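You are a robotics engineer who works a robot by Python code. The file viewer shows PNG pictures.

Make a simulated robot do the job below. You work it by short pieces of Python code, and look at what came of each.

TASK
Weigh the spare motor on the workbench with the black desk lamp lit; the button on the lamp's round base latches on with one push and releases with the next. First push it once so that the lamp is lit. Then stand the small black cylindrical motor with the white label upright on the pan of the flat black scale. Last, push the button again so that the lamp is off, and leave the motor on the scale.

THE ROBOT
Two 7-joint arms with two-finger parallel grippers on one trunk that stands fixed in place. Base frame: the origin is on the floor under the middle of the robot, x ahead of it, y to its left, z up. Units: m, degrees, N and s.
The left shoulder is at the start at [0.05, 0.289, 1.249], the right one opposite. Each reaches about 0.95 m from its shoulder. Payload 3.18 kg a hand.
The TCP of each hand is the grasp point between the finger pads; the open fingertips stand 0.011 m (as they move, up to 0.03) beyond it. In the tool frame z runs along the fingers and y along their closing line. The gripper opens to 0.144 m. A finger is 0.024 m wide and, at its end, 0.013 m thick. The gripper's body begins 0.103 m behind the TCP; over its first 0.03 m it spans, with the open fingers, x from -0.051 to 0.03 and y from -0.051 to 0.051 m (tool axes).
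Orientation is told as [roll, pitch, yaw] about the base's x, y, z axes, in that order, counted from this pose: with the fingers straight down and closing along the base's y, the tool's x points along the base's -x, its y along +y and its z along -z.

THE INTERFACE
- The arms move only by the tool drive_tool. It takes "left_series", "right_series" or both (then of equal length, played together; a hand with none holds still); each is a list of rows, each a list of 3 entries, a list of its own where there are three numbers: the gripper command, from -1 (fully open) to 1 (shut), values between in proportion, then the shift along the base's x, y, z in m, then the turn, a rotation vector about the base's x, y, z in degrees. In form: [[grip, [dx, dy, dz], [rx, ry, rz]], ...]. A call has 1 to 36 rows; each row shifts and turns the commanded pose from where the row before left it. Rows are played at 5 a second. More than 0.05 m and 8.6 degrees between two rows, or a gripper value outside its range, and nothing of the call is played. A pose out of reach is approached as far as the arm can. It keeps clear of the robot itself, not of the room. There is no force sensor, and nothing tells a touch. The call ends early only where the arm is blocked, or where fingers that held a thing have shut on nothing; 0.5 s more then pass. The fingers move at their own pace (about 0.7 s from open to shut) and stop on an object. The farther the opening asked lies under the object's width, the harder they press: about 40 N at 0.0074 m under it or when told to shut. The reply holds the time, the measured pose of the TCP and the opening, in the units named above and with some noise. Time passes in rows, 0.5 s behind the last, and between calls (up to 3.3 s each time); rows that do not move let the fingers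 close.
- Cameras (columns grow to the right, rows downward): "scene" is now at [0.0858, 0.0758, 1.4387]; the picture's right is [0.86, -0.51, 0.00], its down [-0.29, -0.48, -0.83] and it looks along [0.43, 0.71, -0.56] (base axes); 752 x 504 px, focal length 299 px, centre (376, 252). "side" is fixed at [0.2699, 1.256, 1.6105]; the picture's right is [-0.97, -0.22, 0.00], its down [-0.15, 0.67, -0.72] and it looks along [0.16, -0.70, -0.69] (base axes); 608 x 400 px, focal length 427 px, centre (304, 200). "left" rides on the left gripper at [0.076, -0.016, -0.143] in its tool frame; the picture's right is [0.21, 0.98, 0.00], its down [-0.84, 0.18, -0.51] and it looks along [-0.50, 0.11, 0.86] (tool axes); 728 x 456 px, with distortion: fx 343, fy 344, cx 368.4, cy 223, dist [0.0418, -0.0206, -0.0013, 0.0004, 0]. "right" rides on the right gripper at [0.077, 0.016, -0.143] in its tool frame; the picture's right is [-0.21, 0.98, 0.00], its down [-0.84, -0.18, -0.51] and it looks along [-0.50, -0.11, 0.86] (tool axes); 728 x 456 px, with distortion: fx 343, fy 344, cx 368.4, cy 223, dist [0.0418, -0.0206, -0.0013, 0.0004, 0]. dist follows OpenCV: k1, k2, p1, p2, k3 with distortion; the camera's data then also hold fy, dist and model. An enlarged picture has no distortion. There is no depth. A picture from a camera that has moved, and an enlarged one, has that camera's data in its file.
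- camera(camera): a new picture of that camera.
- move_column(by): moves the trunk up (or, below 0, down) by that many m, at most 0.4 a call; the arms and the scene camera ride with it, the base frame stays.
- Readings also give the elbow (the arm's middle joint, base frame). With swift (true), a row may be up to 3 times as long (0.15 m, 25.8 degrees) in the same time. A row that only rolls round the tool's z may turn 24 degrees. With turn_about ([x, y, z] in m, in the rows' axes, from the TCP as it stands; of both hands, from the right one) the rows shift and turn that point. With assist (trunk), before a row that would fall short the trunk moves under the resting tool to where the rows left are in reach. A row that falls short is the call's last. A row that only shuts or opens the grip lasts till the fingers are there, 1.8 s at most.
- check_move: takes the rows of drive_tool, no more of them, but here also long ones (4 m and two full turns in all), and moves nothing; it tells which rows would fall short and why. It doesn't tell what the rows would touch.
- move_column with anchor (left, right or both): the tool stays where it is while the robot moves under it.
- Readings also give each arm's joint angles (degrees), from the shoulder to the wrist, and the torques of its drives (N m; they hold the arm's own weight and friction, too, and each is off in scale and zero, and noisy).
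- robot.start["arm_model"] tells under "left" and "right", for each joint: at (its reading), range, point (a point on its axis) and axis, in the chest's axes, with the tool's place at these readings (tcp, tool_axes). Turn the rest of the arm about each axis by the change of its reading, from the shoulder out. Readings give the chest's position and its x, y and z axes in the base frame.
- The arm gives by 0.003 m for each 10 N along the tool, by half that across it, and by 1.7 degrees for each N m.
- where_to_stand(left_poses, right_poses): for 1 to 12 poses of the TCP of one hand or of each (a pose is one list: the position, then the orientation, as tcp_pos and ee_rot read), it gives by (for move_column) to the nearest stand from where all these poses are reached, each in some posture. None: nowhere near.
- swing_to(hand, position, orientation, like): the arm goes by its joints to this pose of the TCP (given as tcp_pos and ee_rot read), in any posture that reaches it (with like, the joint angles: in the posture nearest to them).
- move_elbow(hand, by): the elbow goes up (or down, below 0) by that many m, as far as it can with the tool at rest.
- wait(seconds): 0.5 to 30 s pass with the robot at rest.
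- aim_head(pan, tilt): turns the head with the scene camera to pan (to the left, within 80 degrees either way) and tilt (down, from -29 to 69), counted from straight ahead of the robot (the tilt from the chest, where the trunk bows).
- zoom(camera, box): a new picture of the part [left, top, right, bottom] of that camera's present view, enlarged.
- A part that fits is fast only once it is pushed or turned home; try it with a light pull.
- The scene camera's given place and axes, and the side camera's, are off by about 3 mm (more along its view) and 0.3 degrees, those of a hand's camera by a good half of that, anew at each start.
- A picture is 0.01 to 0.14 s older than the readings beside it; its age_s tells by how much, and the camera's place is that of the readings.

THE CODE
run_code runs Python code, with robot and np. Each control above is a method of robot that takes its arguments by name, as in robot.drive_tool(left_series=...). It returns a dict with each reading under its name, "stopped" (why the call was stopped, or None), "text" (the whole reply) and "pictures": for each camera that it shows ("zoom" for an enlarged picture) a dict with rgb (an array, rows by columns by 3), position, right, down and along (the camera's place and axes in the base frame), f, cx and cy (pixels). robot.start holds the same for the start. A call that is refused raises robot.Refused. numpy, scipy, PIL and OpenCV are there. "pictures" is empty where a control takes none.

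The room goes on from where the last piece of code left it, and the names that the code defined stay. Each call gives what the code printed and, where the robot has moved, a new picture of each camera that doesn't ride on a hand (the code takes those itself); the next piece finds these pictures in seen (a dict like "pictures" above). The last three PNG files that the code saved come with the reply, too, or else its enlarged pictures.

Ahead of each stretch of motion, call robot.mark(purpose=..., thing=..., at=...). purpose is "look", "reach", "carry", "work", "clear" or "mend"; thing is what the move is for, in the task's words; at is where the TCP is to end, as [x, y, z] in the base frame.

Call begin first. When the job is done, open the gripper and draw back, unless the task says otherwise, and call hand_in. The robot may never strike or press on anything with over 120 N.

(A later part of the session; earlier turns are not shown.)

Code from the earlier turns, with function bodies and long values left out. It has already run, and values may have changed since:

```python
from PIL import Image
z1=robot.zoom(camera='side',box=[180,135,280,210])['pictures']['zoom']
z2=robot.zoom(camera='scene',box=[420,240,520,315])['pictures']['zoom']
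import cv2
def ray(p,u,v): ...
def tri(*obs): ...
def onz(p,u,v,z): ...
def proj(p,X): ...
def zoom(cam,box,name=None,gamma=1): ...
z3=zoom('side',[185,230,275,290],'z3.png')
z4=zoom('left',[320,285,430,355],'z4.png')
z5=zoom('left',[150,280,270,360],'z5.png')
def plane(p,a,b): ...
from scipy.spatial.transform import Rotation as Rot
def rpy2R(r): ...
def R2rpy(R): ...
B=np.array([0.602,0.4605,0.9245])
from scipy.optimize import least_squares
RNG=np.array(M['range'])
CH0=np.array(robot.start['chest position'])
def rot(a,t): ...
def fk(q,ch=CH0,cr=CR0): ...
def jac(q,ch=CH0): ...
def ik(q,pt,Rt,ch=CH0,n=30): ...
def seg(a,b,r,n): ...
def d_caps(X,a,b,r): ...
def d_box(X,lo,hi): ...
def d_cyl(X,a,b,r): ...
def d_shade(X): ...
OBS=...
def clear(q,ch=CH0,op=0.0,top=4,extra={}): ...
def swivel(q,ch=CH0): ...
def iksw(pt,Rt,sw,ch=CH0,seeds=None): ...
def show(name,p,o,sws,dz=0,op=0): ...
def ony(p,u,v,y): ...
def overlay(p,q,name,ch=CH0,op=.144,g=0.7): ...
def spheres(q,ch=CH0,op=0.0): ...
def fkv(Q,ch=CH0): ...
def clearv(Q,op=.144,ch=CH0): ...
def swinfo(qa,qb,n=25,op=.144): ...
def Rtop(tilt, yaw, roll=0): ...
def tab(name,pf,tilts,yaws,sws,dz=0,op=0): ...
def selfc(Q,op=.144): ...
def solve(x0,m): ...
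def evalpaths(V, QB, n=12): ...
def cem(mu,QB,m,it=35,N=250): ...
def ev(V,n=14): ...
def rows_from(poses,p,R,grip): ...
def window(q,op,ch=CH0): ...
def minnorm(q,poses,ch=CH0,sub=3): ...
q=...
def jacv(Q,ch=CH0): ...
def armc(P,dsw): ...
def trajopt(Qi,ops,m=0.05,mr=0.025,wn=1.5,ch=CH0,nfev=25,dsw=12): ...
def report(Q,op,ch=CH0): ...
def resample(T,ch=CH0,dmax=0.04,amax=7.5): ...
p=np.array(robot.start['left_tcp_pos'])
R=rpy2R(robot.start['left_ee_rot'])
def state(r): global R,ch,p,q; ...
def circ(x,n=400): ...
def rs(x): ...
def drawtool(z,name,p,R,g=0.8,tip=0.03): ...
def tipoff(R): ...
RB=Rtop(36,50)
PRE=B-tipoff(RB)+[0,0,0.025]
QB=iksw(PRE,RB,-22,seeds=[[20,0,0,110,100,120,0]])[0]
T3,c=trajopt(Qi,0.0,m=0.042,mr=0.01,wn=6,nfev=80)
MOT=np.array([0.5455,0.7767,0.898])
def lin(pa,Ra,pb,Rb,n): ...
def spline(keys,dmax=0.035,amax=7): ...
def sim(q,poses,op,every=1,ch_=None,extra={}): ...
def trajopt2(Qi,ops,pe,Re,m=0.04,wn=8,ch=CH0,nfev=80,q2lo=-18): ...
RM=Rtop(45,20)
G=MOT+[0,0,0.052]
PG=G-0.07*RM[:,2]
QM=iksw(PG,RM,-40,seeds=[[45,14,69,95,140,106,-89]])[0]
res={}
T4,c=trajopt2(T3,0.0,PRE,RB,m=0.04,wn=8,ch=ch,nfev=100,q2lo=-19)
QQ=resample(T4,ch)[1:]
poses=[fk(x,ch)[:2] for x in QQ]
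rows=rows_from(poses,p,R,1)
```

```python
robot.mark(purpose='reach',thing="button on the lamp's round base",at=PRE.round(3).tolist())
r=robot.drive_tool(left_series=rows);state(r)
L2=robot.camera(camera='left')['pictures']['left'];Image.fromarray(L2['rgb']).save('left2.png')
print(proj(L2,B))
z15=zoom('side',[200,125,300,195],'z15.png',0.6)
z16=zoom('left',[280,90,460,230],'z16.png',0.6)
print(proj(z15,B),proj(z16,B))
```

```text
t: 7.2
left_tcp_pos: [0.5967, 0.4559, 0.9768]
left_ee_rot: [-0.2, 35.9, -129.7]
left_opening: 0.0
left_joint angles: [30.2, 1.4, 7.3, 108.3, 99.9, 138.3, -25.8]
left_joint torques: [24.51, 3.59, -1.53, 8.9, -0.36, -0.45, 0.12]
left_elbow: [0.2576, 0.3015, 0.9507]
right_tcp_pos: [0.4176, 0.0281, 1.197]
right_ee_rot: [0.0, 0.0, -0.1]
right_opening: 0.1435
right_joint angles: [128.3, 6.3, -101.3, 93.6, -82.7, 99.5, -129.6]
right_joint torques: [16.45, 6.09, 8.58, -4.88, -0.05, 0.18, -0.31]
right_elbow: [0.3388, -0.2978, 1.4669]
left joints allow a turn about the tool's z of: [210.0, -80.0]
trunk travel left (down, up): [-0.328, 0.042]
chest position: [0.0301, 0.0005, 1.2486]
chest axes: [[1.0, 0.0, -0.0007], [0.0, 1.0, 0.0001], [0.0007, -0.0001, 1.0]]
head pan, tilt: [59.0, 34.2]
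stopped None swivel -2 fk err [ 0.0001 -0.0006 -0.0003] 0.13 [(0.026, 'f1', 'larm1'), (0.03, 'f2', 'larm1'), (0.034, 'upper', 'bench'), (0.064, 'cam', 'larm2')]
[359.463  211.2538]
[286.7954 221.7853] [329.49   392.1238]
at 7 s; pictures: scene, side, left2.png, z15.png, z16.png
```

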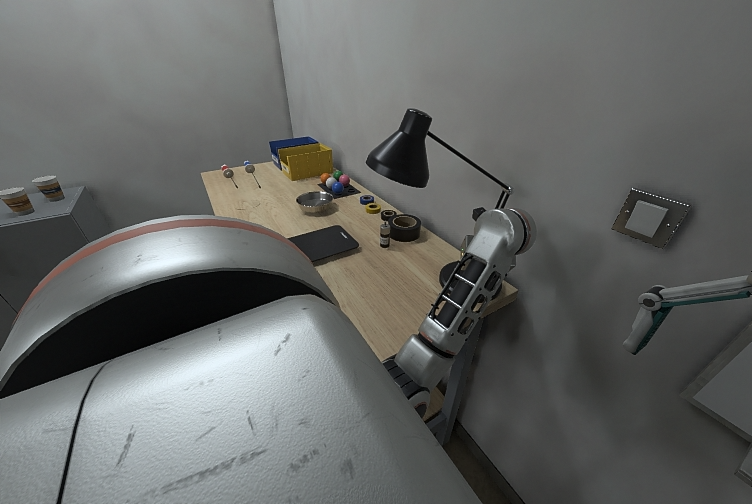

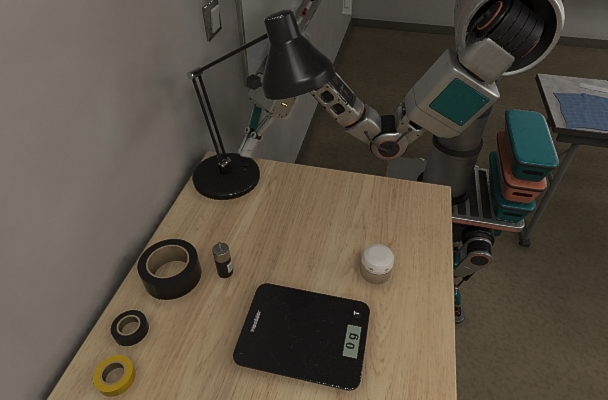

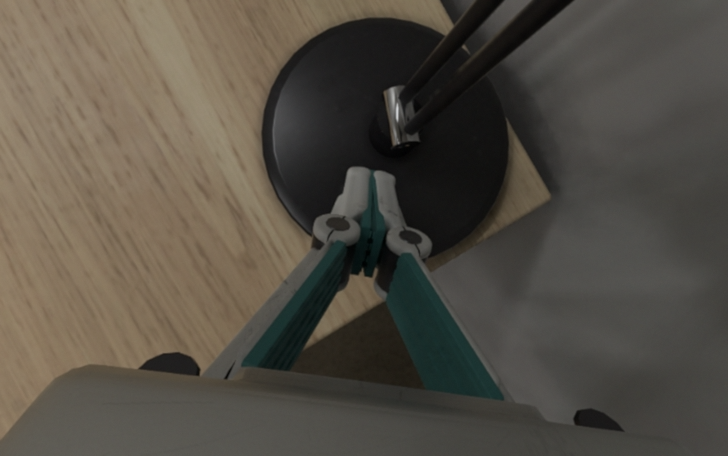

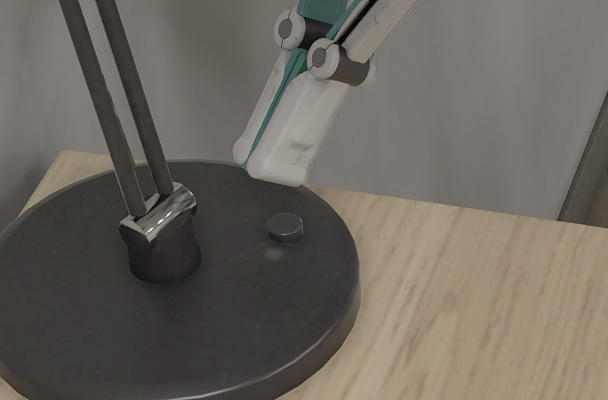

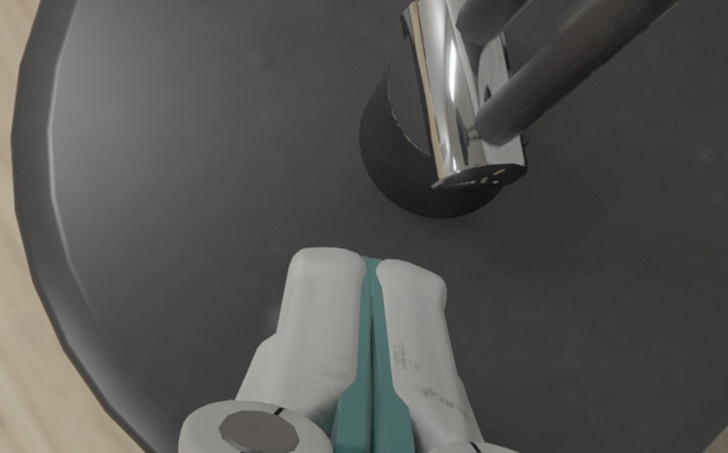

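```python
# lamp base top circle from each view, button relative to it
def fitc(cam,pts,z):
    X=np.array([onz(cam,*a,z)[:2] for a in pts]);f=least_squares(lambda x:np.linalg.norm(X-x[:2],axis=1)-x[2],[0.64,0.5,0.08]);return f.x,np.abs(f.fun).max()
print('hinge',tri((L2,401,117),(z1,275,147),(z2,392,185),(z5,314,350)))
print('corner',tri((L2,551,197),(z1,186,87),(z2,702,334)))
im=np.ascontiguousarray((255*(z15['rgb']/255.)**.6).astype(np.uint8))
X=p+np.array([[-.012,-.013,.0275],[.012,-.013,.0275],[.012,.013,.0275],[-.012,.013,.0275]])@R.T
cv2.polylines(im,[proj(z15,X).round().astype(np.int32)],True,(255,0,0),1)
c=p+tipoff(R);print(c)
cv2.polylines(im,[proj(z15,np.array([c,[c[0],c[1],B[2]]])).round().astype(np.int32)],False,(0,255,0),1)
Image.fromarray(im[100:280,190:370]).resize((720,720),Image.LANCZOS).save('a.png')
for cam,b,h in((z1,(393,155),(275,147)),(z2,(366,319),(392,185)),(z5,(229,173),(314,350))):
    print(onz(cam,*b,0.9245),onz(cam,*h,0.950))
print(onz(L2,401,117,0.95),onz(L2,551,197,0.899))
z17=zoom('scene',[345,205,435,265],'z17.png',0.7)
```

```text
hinge (array([0.6456, 0.4953, 0.9492]), array([0.001 , 0.0011, 0.0027, 0.0023]))
corner (array([0.7357, 0.4025, 0.8986]), array([0.0018, 0.0006, 0.0021]))
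[0.6012 0.4614 0.9487]
[0.6026 0.4614 0.9245] [0.6452 0.4976 0.95  ]
[0.5978 0.4601 0.9245] [0.6413 0.4949 0.95  ]
[0.6041 0.4591 0.9245] [0.6475 0.4935 0.95  ]
[0.6461 0.4945 0.95  ] [0.7369 0.4012 0.899 ]
at 7 s; pictures: a.png, z17.png
```

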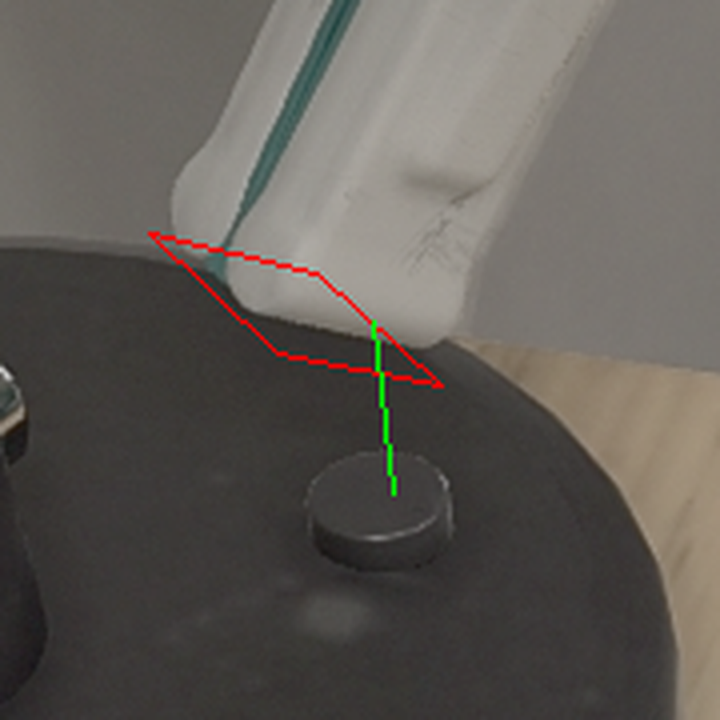

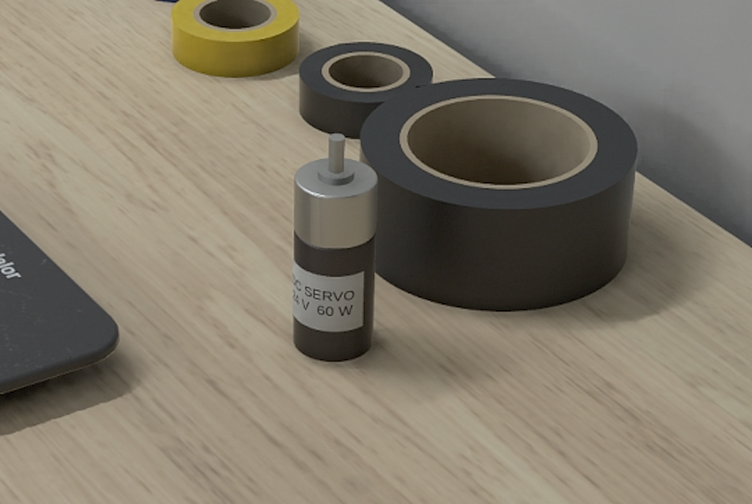

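```python
PRESS=p+[0.003,-0.0005,-0.031]
robot.mark(purpose='work',thing="button on the lamp's round base",at=PRESS.round(4).tolist())
r=robot.drive_tool(left_series=[[1,[0.002,-0.0005,-0.012],[0,0,0]],[1,[0.001,0,-0.009],[0,0,0]],[1,[0,0,-0.004],[0,0,0]],[1,[0,0,-0.003],[0,0,0]],[1,[0,0,-0.003],[0,0,0]]]);state(r)
print(PRESS)
z18=zoom('side',[200,125,300,195],'z18.png',0.6)
```

```text
t: 8.5
left_tcp_pos: [0.6008, 0.4537, 0.9499]
left_ee_rot: [0.1, 36.3, -129.6]
left_opening: 0.0
left_joint angles: [27.5, 2.0, 6.5, 106.7, 106.0, 131.5, -17.9]
left_joint torques: [18.31, 0.46, -1.36, 6.54, 0.17, 0.44, 0.18]
left_elbow: [0.2445, 0.3045, 0.9401]
right_tcp_pos: [0.4173, 0.0278, 1.1971]
right_ee_rot: [0.0, 0.0, -0.1]
right_opening: 0.1435
right_joint angles: [128.3, 6.3, -101.3, 93.6, -82.7, 99.5, -129.6]
right_joint torques: [16.48, 5.85, 8.12, -4.99, -0.03, 0.14, -0.25]
right_elbow: [0.3388, -0.2978, 1.4669]
left joints allow a turn about the tool's z of: [210.0, -60.0]
trunk travel left (down, up): [-0.328, 0.042]
chest position: [0.0294, -0.0004, 1.2499]
chest axes: [[1.0, 0.0, -0.0004], [0.0, 1.0, 0.0003], [0.0004, -0.0003, 1.0]]
head pan, tilt: [59.0, 34.2]
stopped None swivel -1 fk err [-0.0003  0.0001  0.0015] 0.1 [(0.023, 'f1', 'larm1'), (0.025, 'f2', 'larm1'), (0.028, 'upper', 'bench'), (0.067, 'cam', 'larm1')]
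[0.5997 0.4554 0.9458]
at 9 s; pictures: scene, side, z18.png
```

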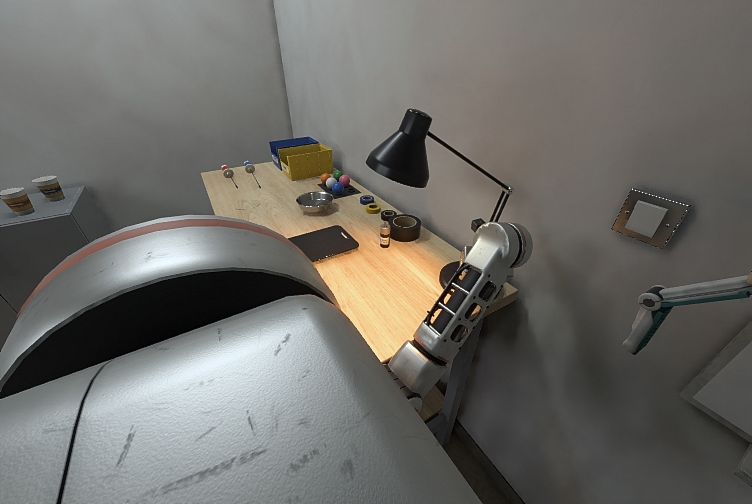

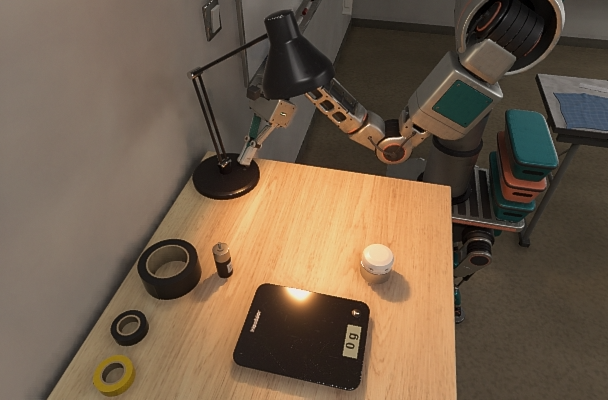

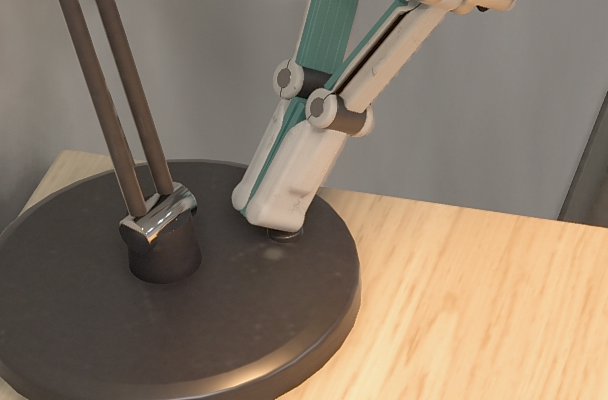

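```python
print('min-norm check',minnorm(np.array([30.2,1.4,7.3,108.3,99.9,138.3,-25.8]),[(p,R)],ch)[-1].round(1))
print('motor',tri((z3,233,86),(z4,342,390),(z17,337,137)),tri((z3,241.5,125),(z4,341.5,333),(z17,336,178)))
for cam,a,b in((z17,(294,178),(378,178)),(z4,(278,333),(405,333))):print('dia',np.linalg.norm(onz(cam,*a,0.975)-onz(cam,*b,0.975)))
print('tape',fitc(z17,[(360,145),(400,97),(500,77),(600,101),(637,150),(600,191),(500,207),(400,189)],0.947))
QP=q.copy();PP=p.copy()
def fromwrist(W,t,y): Rr=Rtop(t,y);return np.array(W)+0.251*Rr[:,2],Rr
best=[]
for W1,t1,y1 in [((0.42,0.31,1.17),50,60),((0.36,0.31,1.15),55,55),((0.38,0.29,1.14),60,65),((0.34,0.31,1.13),62,50)]:
    k1=fromwrist(W1,t1,y1);qa=minnorm(QP,spline([(PP,RB),(PP+[-.005,-.003,.025],RB),k1]),ch)[-1]
    for W2,t2,y2,sw in [((0.31,0.58,1.14),55,40,-50),((0.30,0.64,1.15),52,30,-52),((0.28,0.60,1.15),55,35,-52),((0.31,0.67,1.16),50,25,-55)]:
        k2=fromwrist(W2,t2,y2);s=iksw(*k2,sw,ch,seeds=[[50,0,80,110,140,100,-90]])
        if s:
            c,dev,sink,L,_=swinfo(qa,s[0],30,0.0);qq=np.linspace(qa,s[0],30)[c.argmin()]
            print(W1,W2,k1[0].round(2),k2[0].round(2),qa.round(0),s[0].round(0),clear(qq,ch,0,2),dev.max().round(2),sink.max().round(3))
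```

```text
min-norm check [ 27.5   1.8   6.7 106.5 106.  131.1 -17.8]
motor (array([0.5437, 0.7769, 0.9914]), array([0.0012, 0.0022, 0.0033])) (array([0.5436, 0.7768, 0.9739]), array([0.0013, 0.0021, 0.0034]))
dia 0.03183662533002078
dia 0.03199359877838575
tape (array([0.6395, 0.8069, 0.0568]), np.float64(0.002126517405556548))
(0.42, 0.31, 1.17) (0.31, 0.58, 1.14) [0.52 0.48 1.01] [0.47 0.71 1.  ] [ 19.   3.   2. 125.  88. 137. -19.] [ 48.  -8.  74. 120. 140.  98. -80.] [(-0.031, 'wrist', 'shade'), (-0.023, 'fore', 'shade')] 0.05 0.0
(0.42, 0.31, 1.17) (0.3, 0.64, 1.15) [0.52 0.48 1.01] [0.47 0.74 1.  ] [ 19.   3.   2. 125.  88. 137. -19.] [ 52.   1.  78. 112. 135. 111. -97.] [(-0.049, 'wrist', 'shade'), (-0.041, 'fore', 'shade')] 0.04 0.0
(0.42, 0.31, 1.17) (0.28, 0.6, 1.15) [0.52 0.48 1.01] [0.45 0.72 1.01] [ 19.   3.   2. 125.  88. 137. -19.] [ 50.  -4.  78. 121. 138. 109. -93.] [(-0.038, 'wrist', 'shade'), (-0.03, 'fore', 'shade')] 0.05 0.0
(0.42, 0.31, 1.17) (0.31, 0.67, 1.16) [0.52 0.48 1.01] [0.48 0.75 1.  ] [ 19.   3.   2. 125.  88. 137. -19.] [  56.    5.   79.  106.  131.  116. -104.] [(-0.061, 'wrist', 'shade'), (-0.053, 'fore', 'shade')] 0.04 0.0
(0.36, 0.31, 1.15) (0.31, 0.58, 1.14) [0.48 0.48 1.01] [0.47 0.71 1.  ] [  9.   7.   1. 135.  96. 130. -15.] [ 48.  -8.  74. 120. 140.  98. -80.] [(-0.02, 'cam', 'shade'), (0.003, 'wrist', 'shade')] 0.06 0.0
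(0.36, 0.31, 1.15) (0.3, 0.64, 1.15) [0.48 0.48 1.01] [0.47 0.74 1.  ] [  9.   7.   1. 135.  96. 130. -15.] [ 52.   1.  78. 112. 135. 111. -97.] [(-0.032, 'wrist', 'shade'), (-0.024, 'fore', 'shade')] 0.05 0.0
(0.36, 0.31, 1.15) (0.28, 0.6, 1.15) [0.48 0.48 1.01] [0.45 0.72 1.01] [  9.   7.   1. 135.  96. 130. -15.] [ 50.  -4.  78. 121. 138. 109. -93.] [(-0.023, 'cam', 'shade'), (-0.005, 'wrist', 'shade')] 0.06 0.0
(0.36, 0.31, 1.15) (0.31, 0.67, 1.16) [0.48 0.48 1.01] [0.48 0.75 1.  ] [  9.   7.   1. 135.  96. 130. -15.] [  56.    5.   79.  106.  131.  116. -104.] [(-0.044, 'wrist', 'shade'), (-0.036, 'fore', 'shade')] 0.05 0.0
(0.38, 0.29, 1.14) (0.31, 0.58, 1.14) [0.47 0.49 1.01] [0.47 0.71 1.  ] [ 11.   7.  -3. 131.  83. 132.  -9.] [ 48.  -8.  74. 120. 140.  98. -80.] [(-0.022, 'cam', 'shade'), (0.002, 'wrist', 'shade')] 0.05 0.0
(0.38, 0.29, 1.14) (0.3, 0.64, 1.15) [0.47 0.49 1.01] [0.47 0.74 1.  ] [ 11.   7.  -3. 131.  83. 132.  -9.] [ 52.   1.  78. 112. 135. 111. -97.] [(-0.04, 'wrist', 'shade'), (-0.032, 'fore', 'shade')] 0.05 0.0
(0.38, 0.29, 1.14) (0.28, 0.6, 1.15) [0.47 0.49 1.01] [0.45 0.72 1.01] [ 11.   7.  -3. 131.  83. 132.  -9.] [ 50.  -4.  78. 121. 138. 109. -93.] [(-0.025, 'wrist', 'shade'), (-0.017, 'fore', 'shade')] 0.05 0.0
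(0.38, 0.29, 1.14) (0.31, 0.67, 1.16) [0.47 0.49 1.01] [0.48 0.75 1.  ] [ 11.   7.  -3. 131.  83. 132.  -9.] [  56.    5.   79.  106.  131.  116. -104.] [(-0.052, 'wrist', 'shade'), (-0.044, 'fore', 'shade')] 0.05 0.0
(0.34, 0.31, 1.13) (0.31, 0.58, 1.14) [0.48 0.48 1.01] [0.47 0.71 1.  ] [  4.  11.  -1. 137. 105. 117.  -4.] [ 48.  -8.  74. 120. 140.  98. -80.] [(-0.033, 'upper', 'bench'), (0.028, 'fore', 'bench')] 0.07 0.0
(0.34, 0.31, 1.13) (0.3, 0.64, 1.15) [0.48 0.48 1.01] [0.47 0.74 1.  ] [  4.  11.  -1. 137. 105. 117.  -4.] [ 52.   1.  78. 112. 135. 111. -97.] [(-0.033, 'upper', 'bench'), (0.028, 'fore', 'bench')] 0.07 0.0
(0.34, 0.31, 1.13) (0.28, 0.6, 1.15) [0.48 0.48 1.01] [0.45 0.72 1.01] [  4.  11.  -1. 137. 105. 117.  -4.] [ 50.  -4.  78. 121. 138. 109. -93.] [(-0.033, 'upper', 'bench'), (0.028, 'fore', 'bench')] 0.07 0.0
(0.34, 0.31, 1.13) (0.31, 0.67, 1.16) [0.48 0.48 1.01] [0.48 0.75 1.  ] [  4.  11.  -1. 137. 105. 117.  -4.] [  56.    5.   79.  106.  131.  116. -104.] [(-0.038, 'wrist', 'shade'), (-0.03, 'fore', 'shade')] 0.07 0.0
at 9 s; pictures: none, as the robot has not moved
```

```python
z19=zoom('side',[300,40,520,190],'z19.png',0.7)
overlay(z19,q,'o1.png',ch,0)
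z20=zoom('scene',[350,200,570,440],'z20.png',0.7)
overlay(z20,q,'o2.png',ch,0)
R1=robot.camera(camera='right')['pictures']['right'];Image.fromarray(R1['rgb']).save('right1.png')
```

```text
at 9 s; pictures: z20.png, o2.png, right1.png
```

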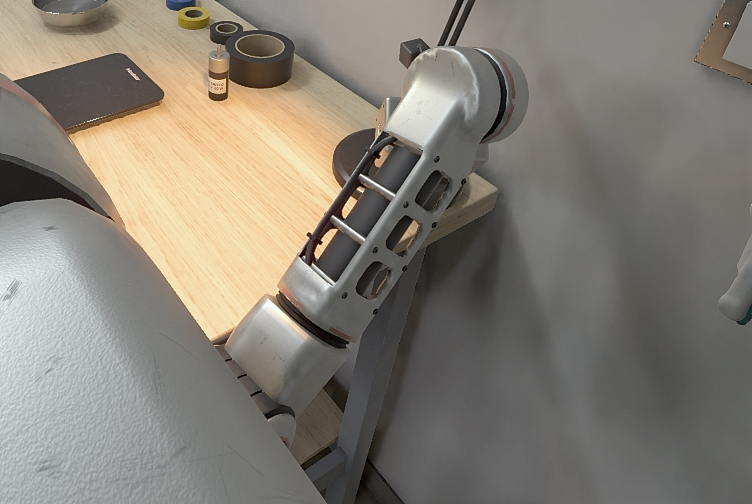

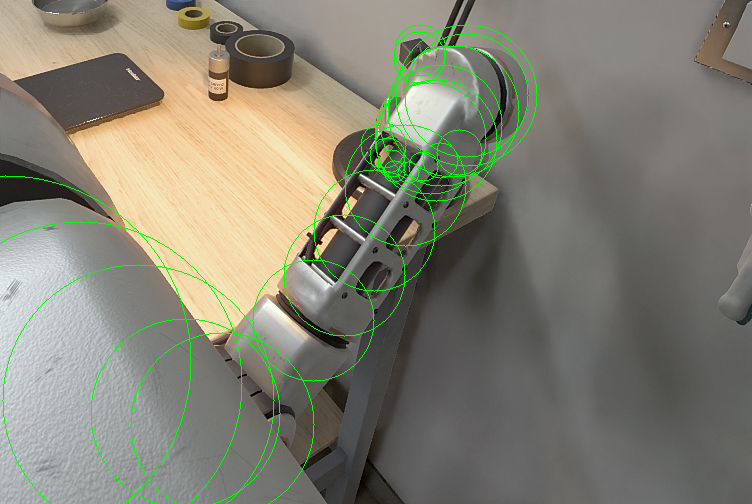

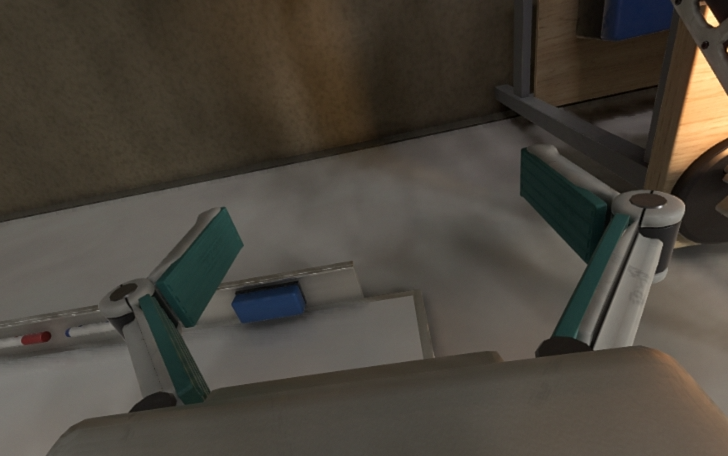

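View /workdir/runs/start0/o1.png

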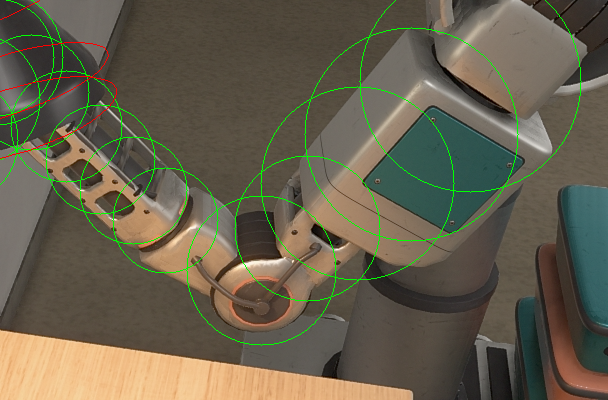

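```python
def armpts(q,ch):
    p_,R_,P,A=fk(q,ch);a=A[3];u=-A[2];f=np.cross(a,u)
    if f@(P[5]-P[3])<0:f=-f
    t=np.linspace(0,2*np.pi,16,endpoint=False)[:,None];ring=0.048*(np.cos(t)*u+np.sin(t)*f)
    X=[P[3]+s*a+ring for s in(-.056,0,.056)]
    X.append(np.array([P[1]+l*u+s*a+w*f for l in(.1,.245) for s in(-.062,.062) for w in(-.1,.055)]))
    v=(P[5]-P[4])/np.linalg.norm(P[5]-P[4]);g=np.cross(a,v);ring=0.058*(np.cos(t)*a+np.sin(t)*g)
    X+= [P[3]+(P[5]-P[3])*l+ring for l in(.15,.25,.35,.5,.65,.8)]
    return np.vstack(X)
im=np.ascontiguousarray(z19['rgb'])
for x in proj(z19,armpts(q,ch)):cv2.circle(im,(int(x[0]),int(x[1])),1,(0,255,0),-1)
Image.fromarray(im).save('o1.png')
def sim(q,poses,op,every=1,ch_=None,extra={}):
    ch_=ch if ch_ is None else ch_
    MN=minnorm(q,poses,ch_)
    for i,(m,(pp,RR)) in enumerate(zip(MN,poses)):
        if i%every==0 or i==len(MN)-1:
            cl=[c for c in clear(m,ch_,op,8,extra) if not(c[2]=='bench' and c[1] in('upper','fore'))][:2];P=fk(m,ch_)[2]
            print(i+1,m.round(0).astype(int),pp.round(3),'W',P[5].round(2),'E',P[3].round(2),round(swivel(m,ch_)),'bench %.3f'%OBS['bench'](armpts(m,ch_)).min(),cl,'' if np.linalg.norm(fk(m,ch_)[0]-pp)<.001 else 'SHORT')
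    return MN[-1]
for dz in(0.04,):
    c2=ch+[0,0,dz];p1=PRESS+[0,0,0.04]
    for hd in (50,80):
        print(dz,hd)
        keys=[(p1,RB),fromwrist((0.43,0.34,1.17),45,(50+hd)/2+5),fromwrist((0.36,0.42,1.15),48,hd),fromwrist((0.33,0.55,1.15),48,hd-15),(PG,RM),(G,RM)]
        sim(QP,spline(keys),0.05,1,c2)
```

```text
0.04 50
1 [ 22   2   6 113 104 129 -15] [0.568 0.465 0.99 ] W [0.47 0.33 1.18] E [0.21 0.31 0.96] 0 bench 0.041 [(0.036, 'f1', 'larm1'), (0.072, 'cam', 'shade')] 
2 [ 17   3   6 119 104 127 -13] [0.541 0.479 0.992] W [0.44 0.34 1.17] E [0.19 0.31 0.95] 1 bench 0.030 [(0.053, 'f1', 'larm1'), (0.054, 'cam', 'shade')] 
3 [ 13   5   8 123 107 125 -12] [0.518 0.498 0.991] W [0.41 0.35 1.17] E [0.16 0.32 0.94] 3 bench 0.016 [(0.038, 'cam', 'shade'), (0.072, 'f1', 'larm1')] 
4 [  8   8  11 127 114 121 -11] [0.495 0.523 0.987] W [0.39 0.38 1.16] E [0.13 0.34 0.94] 6 bench -0.002 [(0.031, 'cam', 'shade'), (0.076, 'wrist', 'shade')] 
5 [  5  10  16 128 123 116 -10] [0.481 0.552 0.983] W [0.36 0.41 1.15] E [0.11 0.36 0.94] 9 bench -0.000 [(0.038, 'cam', 'shade'), (0.066, 'wrist', 'shade')] 
6 [  3  13  21 127 133 111 -11] [0.48  0.581 0.982] W [0.35 0.44 1.15] E [0.1  0.38 0.94] 11 bench 0.003 [(0.044, 'cam', 'shade'), (0.051, 'wrist', 'shade')] 
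7 [  2  16  27 125 145 106 -15] [0.481 0.613 0.982] W [0.34 0.49 1.15] E [0.09 0.4  0.94] 14 bench 0.000 [(0.04, 'wrist', 'shade'), (0.048, 'fore', 'shade')] 
8 [  1  19  33 121 157 101 -20] [0.482 0.645 0.982] W [0.33 0.53 1.15] E [0.08 0.42 0.95] 16 bench 0.001 [(0.04, 'wrist', 'shade'), (0.048, 'fore', 'shade')] 
9 [  5  18  41 116 164 101 -33] [0.484 0.677 0.984] W [0.33 0.58 1.15] E [0.1  0.42 0.95] 11 bench 0.001 [(0.044, 'wrist', 'shade'), (0.052, 'fore', 'shade')] 
10 [ 15  17  50 109 164 107 -53] [0.488 0.714 0.99 ] W [0.32 0.63 1.16] E [0.16 0.42 0.97] -1 bench 0.019 [(0.044, 'wrist', 'shade'), (0.052, 'fore', 'shade')] 
11 [ 21  20  53 101 164 111 -65] [0.493 0.745 0.997] W [0.33 0.68 1.17] E [0.18 0.44 0.99] -5 bench 0.035 [(0.051, 'wrist', 'shade'), (0.059, 'fore', 'shade')] 
12 [ 24  22  54  96 164 110 -68] [0.501 0.763 0.999] W [0.33 0.7  1.18] E [0.2  0.45 1.  ] -7 bench 0.046 [(0.056, 'wrist', 'shade'), (0.064, 'fore', 'shade')] 
13 [ 27  22  55  91 164 105 -69] [0.52  0.772 0.981] W [0.35 0.71 1.16] E [0.21 0.45 1.  ] -10 bench 0.050 [(0.056, 'f1', 'tape'), (0.06, 'f2', 'tape')] 
14 [ 30  20  56  84 164  97 -69] [0.546 0.777 0.95 ] W [0.38 0.72 1.13] E [0.23 0.44 1.01] -15 bench 0.052 [(0.028, 'f1', 'tape'), (0.031, 'f2', 'tape')] 
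0.04 80
1 [ 24   2   6 111 100 132 -15] [0.57  0.466 0.989] W [0.48 0.33 1.18] E [0.22 0.3  0.97] -1 bench 0.047 [(0.033, 'f1', 'larm1'), (0.073, 'cam', 'shade')] 
2 [ 21   1   6 115  95 133 -13] [0.542 0.478 0.991] W [0.46 0.33 1.18] E [0.21 0.3  0.96] -1 bench 0.046 [(0.05, 'f1', 'larm1'), (0.056, 'cam', 'shade')] 
3 [ 18   1   7 118  91 134 -12] [0.515 0.492 0.992] W [0.45 0.33 1.17] E [0.19 0.3  0.95] -1 bench 0.045 [(0.044, 'cam', 'shade'), (0.073, 'f1', 'larm1')] 
4 [ 16   1   8 121  89 134 -11] [0.49  0.508 0.993] W [0.43 0.34 1.17] E [0.18 0.3  0.95] -1 bench 0.042 [(0.034, 'cam', 'shade'), (0.087, 'wrist', 'shade')] 
5 [ 13   1  10 123  87 134 -11] [0.462 0.525 0.991] W [0.41 0.35 1.17] E [0.16 0.3  0.94] -1 bench 0.036 [(0.032, 'cam', 'shade'), (0.081, 'wrist', 'shade')] 
6 [ 10   2  13 126  88 134 -10] [0.434 0.545 0.988] W [0.39 0.37 1.16] E [0.14 0.31 0.94] 0 bench 0.027 [(0.039, 'cam', 'shade'), (0.078, 'wrist', 'shade')] 
7 [  7   4  16 128  90 134  -9] [0.409 0.568 0.985] W [0.37 0.39 1.15] E [0.12 0.32 0.93] 2 bench 0.012 [(0.05, 'cam', 'shade'), (0.074, 'wrist', 'shade')] 
8 [  5   7  18 128  93 133  -7] [0.394 0.591 0.982] W [0.36 0.41 1.15] E [0.11 0.34 0.93] 5 bench -0.002 [(0.06, 'cam', 'shade'), (0.068, 'wrist', 'shade')] 
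9 [  5  10  21 127  99 131  -6] [0.393 0.618 0.982] W [0.36 0.43 1.15] E [0.11 0.36 0.94] 9 bench 0.001 [(0.053, 'wrist', 'shade'), (0.061, 'fore', 'shade')] 
10 [  3  15  25 125 110 126  -3] [0.396 0.654 0.982] W [0.35 0.47 1.15] E [0.1  0.4  0.94] 13 bench -0.001 [(0.039, 'wrist', 'shade'), (0.047, 'fore', 'shade')] 
11 [  2  18  30 122 123 118  -2] [0.401 0.689 0.982] W [0.34 0.51 1.15] E [0.09 0.42 0.95] 16 bench 0.004 [(0.036, 'wrist', 'shade'), (0.044, 'fore', 'shade')] 
12 [  1  20  34 120 133 112  -4] [0.407 0.715 0.982] W [0.33 0.54 1.15] E [0.08 0.43 0.95] 17 bench -0.004 [(0.041, 'wrist', 'shade'), (0.049, 'fore', 'shade')] 
13 [  0  21  37 119 141 108  -7] [0.414 0.725 0.982] W [0.32 0.56 1.15] E [0.08 0.44 0.96] 18 bench -0.002 [(0.044, 'wrist', 'shade'), (0.052, 'fore', 'shade')] 
14 [  0  23  39 117 150 104 -11] [0.422 0.733 0.984] W [0.32 0.58 1.15] E [0.07 0.45 0.96] 19 bench 0.002 [(0.047, 'wrist', 'shade'), (0.055, 'fore', 'shade')] 
15 [ -1  25  42 115 160 101 -17] [0.433 0.738 0.987] W [0.31 0.6  1.16] E [0.07 0.46 0.97] 20 bench 0.007 [(0.05, 'wrist', 'shade'), (0.058, 'fore', 'shade')] 
16 [  5  22  47 112 164 103 -34] [0.445 0.743 0.991] W [0.3  0.63 1.16] E [0.1  0.45 0.97] 12 bench 0.009 [(0.054, 'wrist', 'shade'), (0.062, 'fore', 'shade')] 
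17 [ 13  20  52 108 164 107 -51] [0.458 0.747 0.994] W [0.3  0.65 1.17] E [0.14 0.44 0.97] 2 bench 0.021 [(0.057, 'wrist', 'shade'), (0.065, 'fore', 'shade')] 
18 [ 18  21  54 104 164 110 -62] [0.473 0.751 0.997] W [0.31 0.68 1.17] E [0.17 0.44 0.98] -3 bench 0.031 [(0.059, 'wrist', 'shade'), (0.067, 'fore', 'shade')] 
19 [ 21  22  55 100 164 112 -67] [0.488 0.756 0.999] W [0.32 0.69 1.18] E [0.19 0.45 0.99] -6 bench 0.039 [(0.058, 'wrist', 'shade'), (0.066, 'fore', 'shade')] 
20 [ 24  22  54  96 164 110 -68] [0.504 0.762 0.998] W [0.34 0.7  1.18] E [0.2  0.45 1.  ] -7 bench 0.046 [(0.055, 'wrist', 'shade'), (0.063, 'fore', 'shade')] 
21 [ 27  21  54  91 164 105 -68] [0.524 0.769 0.979] W [0.36 0.71 1.16] E [0.21 0.44 1.  ] -10 bench 0.049 [(0.054, 'f1', 'tape'), (0.056, 'f2', 'tape')] 
22 [ 30  20  56  84 164  97 -69] [0.546 0.777 0.95 ] W [0.38 0.72 1.13] E [0.23 0.44 1.01] -15 bench 0.052 [(0.028, 'f1', 'tape'), (0.031, 'f2', 'tape')]
at 9 s; pictures: o1.png
```

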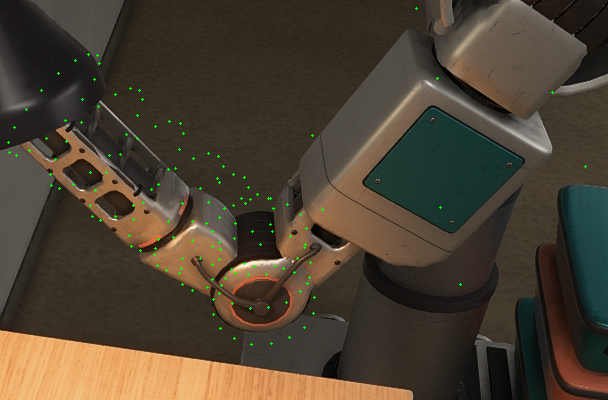

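```python
robot.mark(purpose='clear',thing="button on the lamp's round base",at=(PRESS+[0,0,0.04]).round(4).tolist())
r=robot.move_column(by=0.04);state(r)
z21=zoom('side',[200,125,300,195],'z21.png',0.8)
```

```text
t: 9.6
left_tcp_pos: [0.5998, 0.453, 0.9856]
left_ee_rot: [0.1, 36.0, -129.5]
left_opening: 0.0
left_joint angles: [27.4, 2.3, 6.4, 106.6, 106.2, 131.9, -17.9]
left_joint torques: [24.28, 2.01, -1.37, 9.24, -0.47, -0.4, 0.1]
left_elbow: [0.2429, 0.3066, 0.9788]
right_tcp_pos: [0.418, 0.0294, 1.2362]
right_ee_rot: [0.0, 0.1, -0.1]
right_opening: 0.1435
right_joint angles: [125.0, 6.8, -97.4, 93.6, -87.9, 103.6, -129.2]
right_joint torques: [17.36, 5.56, 8.47, -4.55, 0.05, 0.32, -0.36]
right_elbow: [0.3504, -0.3006, 1.4911]
trunk travel left (down, up): [-0.368, 0.002]
chest position: [0.0304, -0.001, 1.288]
chest axes: [[1.0, 0.0, -0.0027], [0.0, 1.0, 0.0], [0.0027, 0.0, 1.0]]
head pan, tilt: [59.0, 34.2]
stopped None swivel -1 fk err [0.0003 0.0003 0.0006] 0.12 [(0.025, 'f1', 'larm1'), (0.029, 'f2', 'larm1'), (0.048, 'upper', 'bench'), (0.058, 'cam', 'larm2')]
at 10 s; pictures: scene, side, z21.png
```

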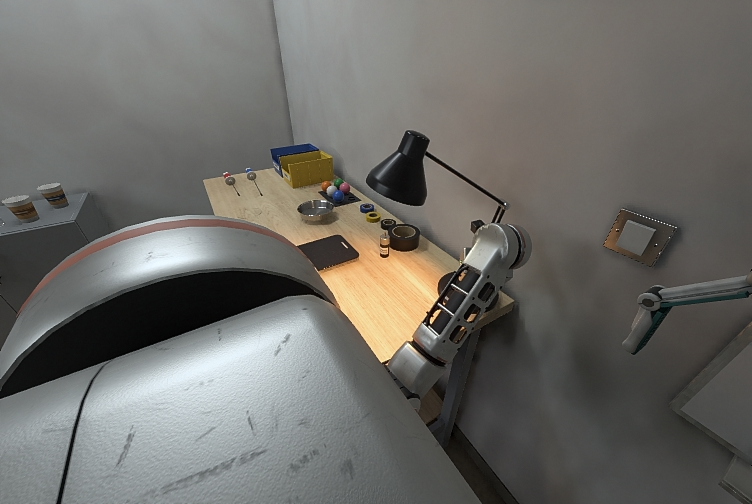

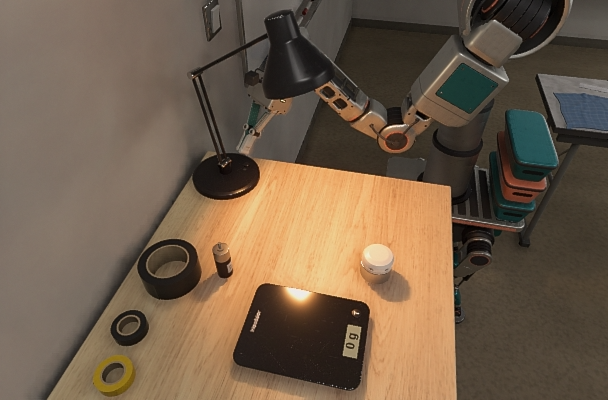

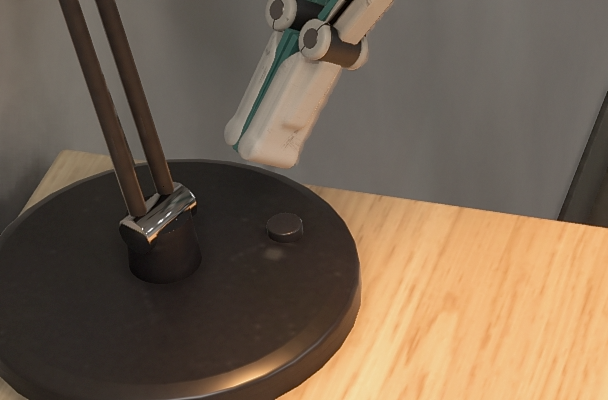

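```python
OBS['rhand']=lambda X:d_caps(X,[0.418,0.03,1.26],[0.418,0.03,1.49],0.1)
OBS['tape']=lambda X:d_cyl(X,[0.643,0.807,0.898],[0.643,0.807,0.948],0.058)
OBS['lbase']=lambda X:d_cyl(X,[0.645,0.495,0.898],[0.645,0.495,0.921],0.087)
MOT=np.array([0.5455,0.7768,0.898]);G=MOT+[0,0,0.052];RM=Rtop(47,28);PG=G-0.065*RM[:,2]
out=[]
for W in [(0.36,0.40,1.12),(0.34,0.44,1.11),(0.33,0.48,1.11),(0.31,0.48,1.10),(0.31,0.53,1.10),(0.30,0.56,1.11)]:
  for t_ in (50,58):
    for hd in (40,55):
        k=fromwrist(W,t_,hd)
        f=least_squares(lambda x:np.r_[(fk(x,ch)[0]-k[0])*3,Rot.from_matrix(k[1]@fk(x,ch)[1].T).as_rotvec(),(x[1]+9)*0.01],[20,-9,35,125,120,100,-40.])
        Q=np.linspace(q,f.x,20);cl=min([c for x in Q[2:] for c in clear(x,ch,0,8) if not(c[2]=='bench' and c[1] in('upper','fore'))])
        MN=minnorm(f.x,spline([k,fromwrist((0.32,0.61,1.13),50,33),(PG,RM),(G,RM)]),ch)
        print(W,t_,hd,k[0].round(2),f.x.round(0),round(swivel(f.x,ch)),cl,'bench %.3f'%min(OBS['bench'](armpts(x,ch)).min() for x in np.r_[Q,MN]),'q5max',MN[:,4].max().round(),MN[-1].round(0),round(swivel(MN[-1],ch)))
```

```text
(0.36, 0.4, 1.12) 50 40 [0.51 0.52 0.96] [  8.  -9.  27. 127. 133.  94. -25.] -13 (0.016, 'f1', 'lbase') bench -0.003 q5max 164.0 [ 27.  18.  53.  88. 164.  91. -56.] -12
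(0.36, 0.4, 1.12) 50 55 [0.47 0.56 0.96] [  8.  -9.  27. 127. 121.  97. -14.] -13 (0.021, 'f1', 'lbase') bench -0.003 q5max 164.0 [ 27.  18.  53.  88. 164.  91. -56.] -12
(0.36, 0.4, 1.12) 58 40 [0.52 0.54 0.99] [  8.  -9.  27. 127. 137.  84. -20.] -13 (0.024, 'f1', 'larm1') bench 0.001 q5max 164.0 [ 27.  18.  53.  88. 164.  91. -56.] -12
(0.36, 0.4, 1.12) 58 55 [0.48 0.57 0.99] [  8.  -9.  27. 127. 122.  87.  -9.] -13 (0.024, 'f1', 'larm1') bench -0.001 q5max 164.0 [ 27.  18.  53.  88. 164.  91. -56.] -12
(0.34, 0.44, 1.11) 50 40 [0.49 0.56 0.95] [  8.  -9.  35. 126. 140.  92. -30.] -14 (0.009, 'f1', 'lbase') bench -0.006 q5max 164.0 [ 27.  18.  53.  88. 164.  91. -56.] -12
(0.34, 0.44, 1.11) 50 55 [0.45 0.6  0.95] [  8.  -9.  35. 126. 128.  93. -18.] -14 (0.017, 'f1', 'lbase') bench 0.002 q5max 164.0 [ 27.  18.  53.  88. 164.  91. -56.] -12
(0.34, 0.44, 1.11) 58 40 [0.5  0.58 0.98] [  8.  -9.  35. 126. 145.  82. -26.] -14 (0.022, 'f1', 'larm1') bench -0.005 q5max 164.0 [ 27.  18.  53.  88. 164.  91. -56.] -12
(0.34, 0.44, 1.11) 58 55 [0.46 0.61 0.98] [  8.  -9.  35. 126. 131.  83. -14.] -14 (0.022, 'f1', 'larm1') bench 0.002 q5max 164.0 [ 27.  18.  53.  88. 164.  91. -56.] -12
(0.33, 0.48, 1.11) 50 40 [0.48 0.6  0.95] [ 12.  -9.  44. 124. 145.  92. -39.] -17 (0.014, 'f1', 'lbase') bench -0.000 q5max 164.0 [ 27.  18.  53.  88. 164.  91. -56.] -12
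(0.33, 0.48, 1.11) 50 55 [0.44 0.64 0.95] [ 12.  -9.  44. 124. 134.  90. -26.] -17 (0.022, 'f1', 'larm1') bench -0.005 q5max 164.0 [ 27.  18.  53.  88. 164.  91. -56.] -12
(0.33, 0.48, 1.11) 58 40 [0.49 0.62 0.98] [ 12.  -9.  44. 124. 151.  82. -35.] -17 (0.018, 'f1', 'larm1') bench -0.002 q5max 164.0 [ 27.  18.  53.  88. 164.  91. -56.] -12
(0.33, 0.48, 1.11) 58 55 [0.45 0.65 0.98] [ 12.  -9.  44. 124. 137.  80. -22.] -17 (0.02, 'f1', 'larm1') bench -0.006 q5max 164.0 [ 27.  18.  53.  88. 164.  91. -56.] -12
(0.31, 0.48, 1.1) 50 40 [0.46 0.6  0.94] [  9.  -9.  45. 126. 148.  90. -37.] -14 (0.006, 'f1', 'lbase') bench -0.002 q5max 164.0 [ 27.  18.  53.  88. 164.  91. -56.] -12
(0.31, 0.48, 1.1) 50 55 [0.42 0.64 0.94] [  9.  -9.  45. 126. 137.  89. -24.] -14 (0.015, 'f1', 'lbase') bench -0.005 q5max 164.0 [ 27.  18.  53.  88. 164.  91. -56.] -12
(0.31, 0.48, 1.1) 58 40 [0.47 0.62 0.97] [  9.  -9.  45. 126. 154.  80. -34.] -14 (0.017, 'f1', 'lbase') bench -0.001 q5max 164.0 [ 27.  18.  53.  88. 164.  91. -56.] -12
(0.31, 0.48, 1.1) 58 55 [0.43 0.65 0.97] [  9.  -9.  45. 126. 140.  79. -20.] -14 (0.021, 'f1', 'larm1') bench 0.002 q5max 164.0 [ 27.  18.  53.  88. 164.  91. -56.] -12
(0.31, 0.53, 1.1) 50 40 [0.46 0.65 0.94] [ 19.  -9.  56. 121. 151.  90. -51.] -23 (0.012, 'wrist', 'shade') bench 0.012 q5max 161.0 [ 30.  16.  56.  88. 161.  92. -60.] -18
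(0.31, 0.53, 1.1) 50 55 [0.42 0.69 0.94] [ 19.  -9.  56. 121. 141.  86. -36.] -23 (0.012, 'wrist', 'shade') bench 0.001 q5max 164.0 [ 27.  18.  53.  88. 164.  91. -56.] -12
(0.31, 0.53, 1.1) 58 40 [0.47 0.67 0.97] [ 19.  -9.  56. 121. 158.  81. -48.] -23 (0.012, 'wrist', 'shade') bench 0.003 q5max 162.0 [ 29.  17.  55.  88. 162.  91. -58.] -15
(0.31, 0.53, 1.1) 58 55 [0.43 0.7  0.97] [ 19.  -9.  56. 121. 146.  76. -33.] -23 (0.012, 'wrist', 'shade') bench 0.000 q5max 164.0 [ 27.  18.  53.  88. 164.  91. -56.] -12
(0.3, 0.56, 1.11) 50 40 [0.45 0.68 0.95] [ 28.  -9.  66. 119. 149.  93. -64.] -33 (-0.017, 'wrist', 'shade') bench 0.031 q5max 154.0 [ 38.  12.  64.  88. 154.  93. -70.] -30
(0.3, 0.56, 1.11) 50 55 [0.41 0.72 0.95] [ 28.  -9.  66. 119. 142.  86. -49.] -33 (-0.017, 'wrist', 'shade') bench 0.020 q5max 157.0 [ 34.  13.  60.  88. 157.  92. -66.] -25
(0.3, 0.56, 1.11) 58 40 [0.46 0.7  0.98] [ 28.  -9.  66. 119. 157.  85. -62.] -33 (-0.017, 'wrist', 'shade') bench 0.025 q5max 155.0 [ 36.  12.  62.  88. 155.  92. -68.] -27
(0.3, 0.56, 1.11) 58 55 [0.42 0.73 0.98] [ 28.  -9.  66. 119. 149.  77. -47.] -33 (-0.017, 'wrist', 'shade') bench 0.017 q5max 158.0 [ 33.  14.  59.  88. 158.  92. -64.] -22
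at 10 s; pictures: none, as the robot has not moved
```

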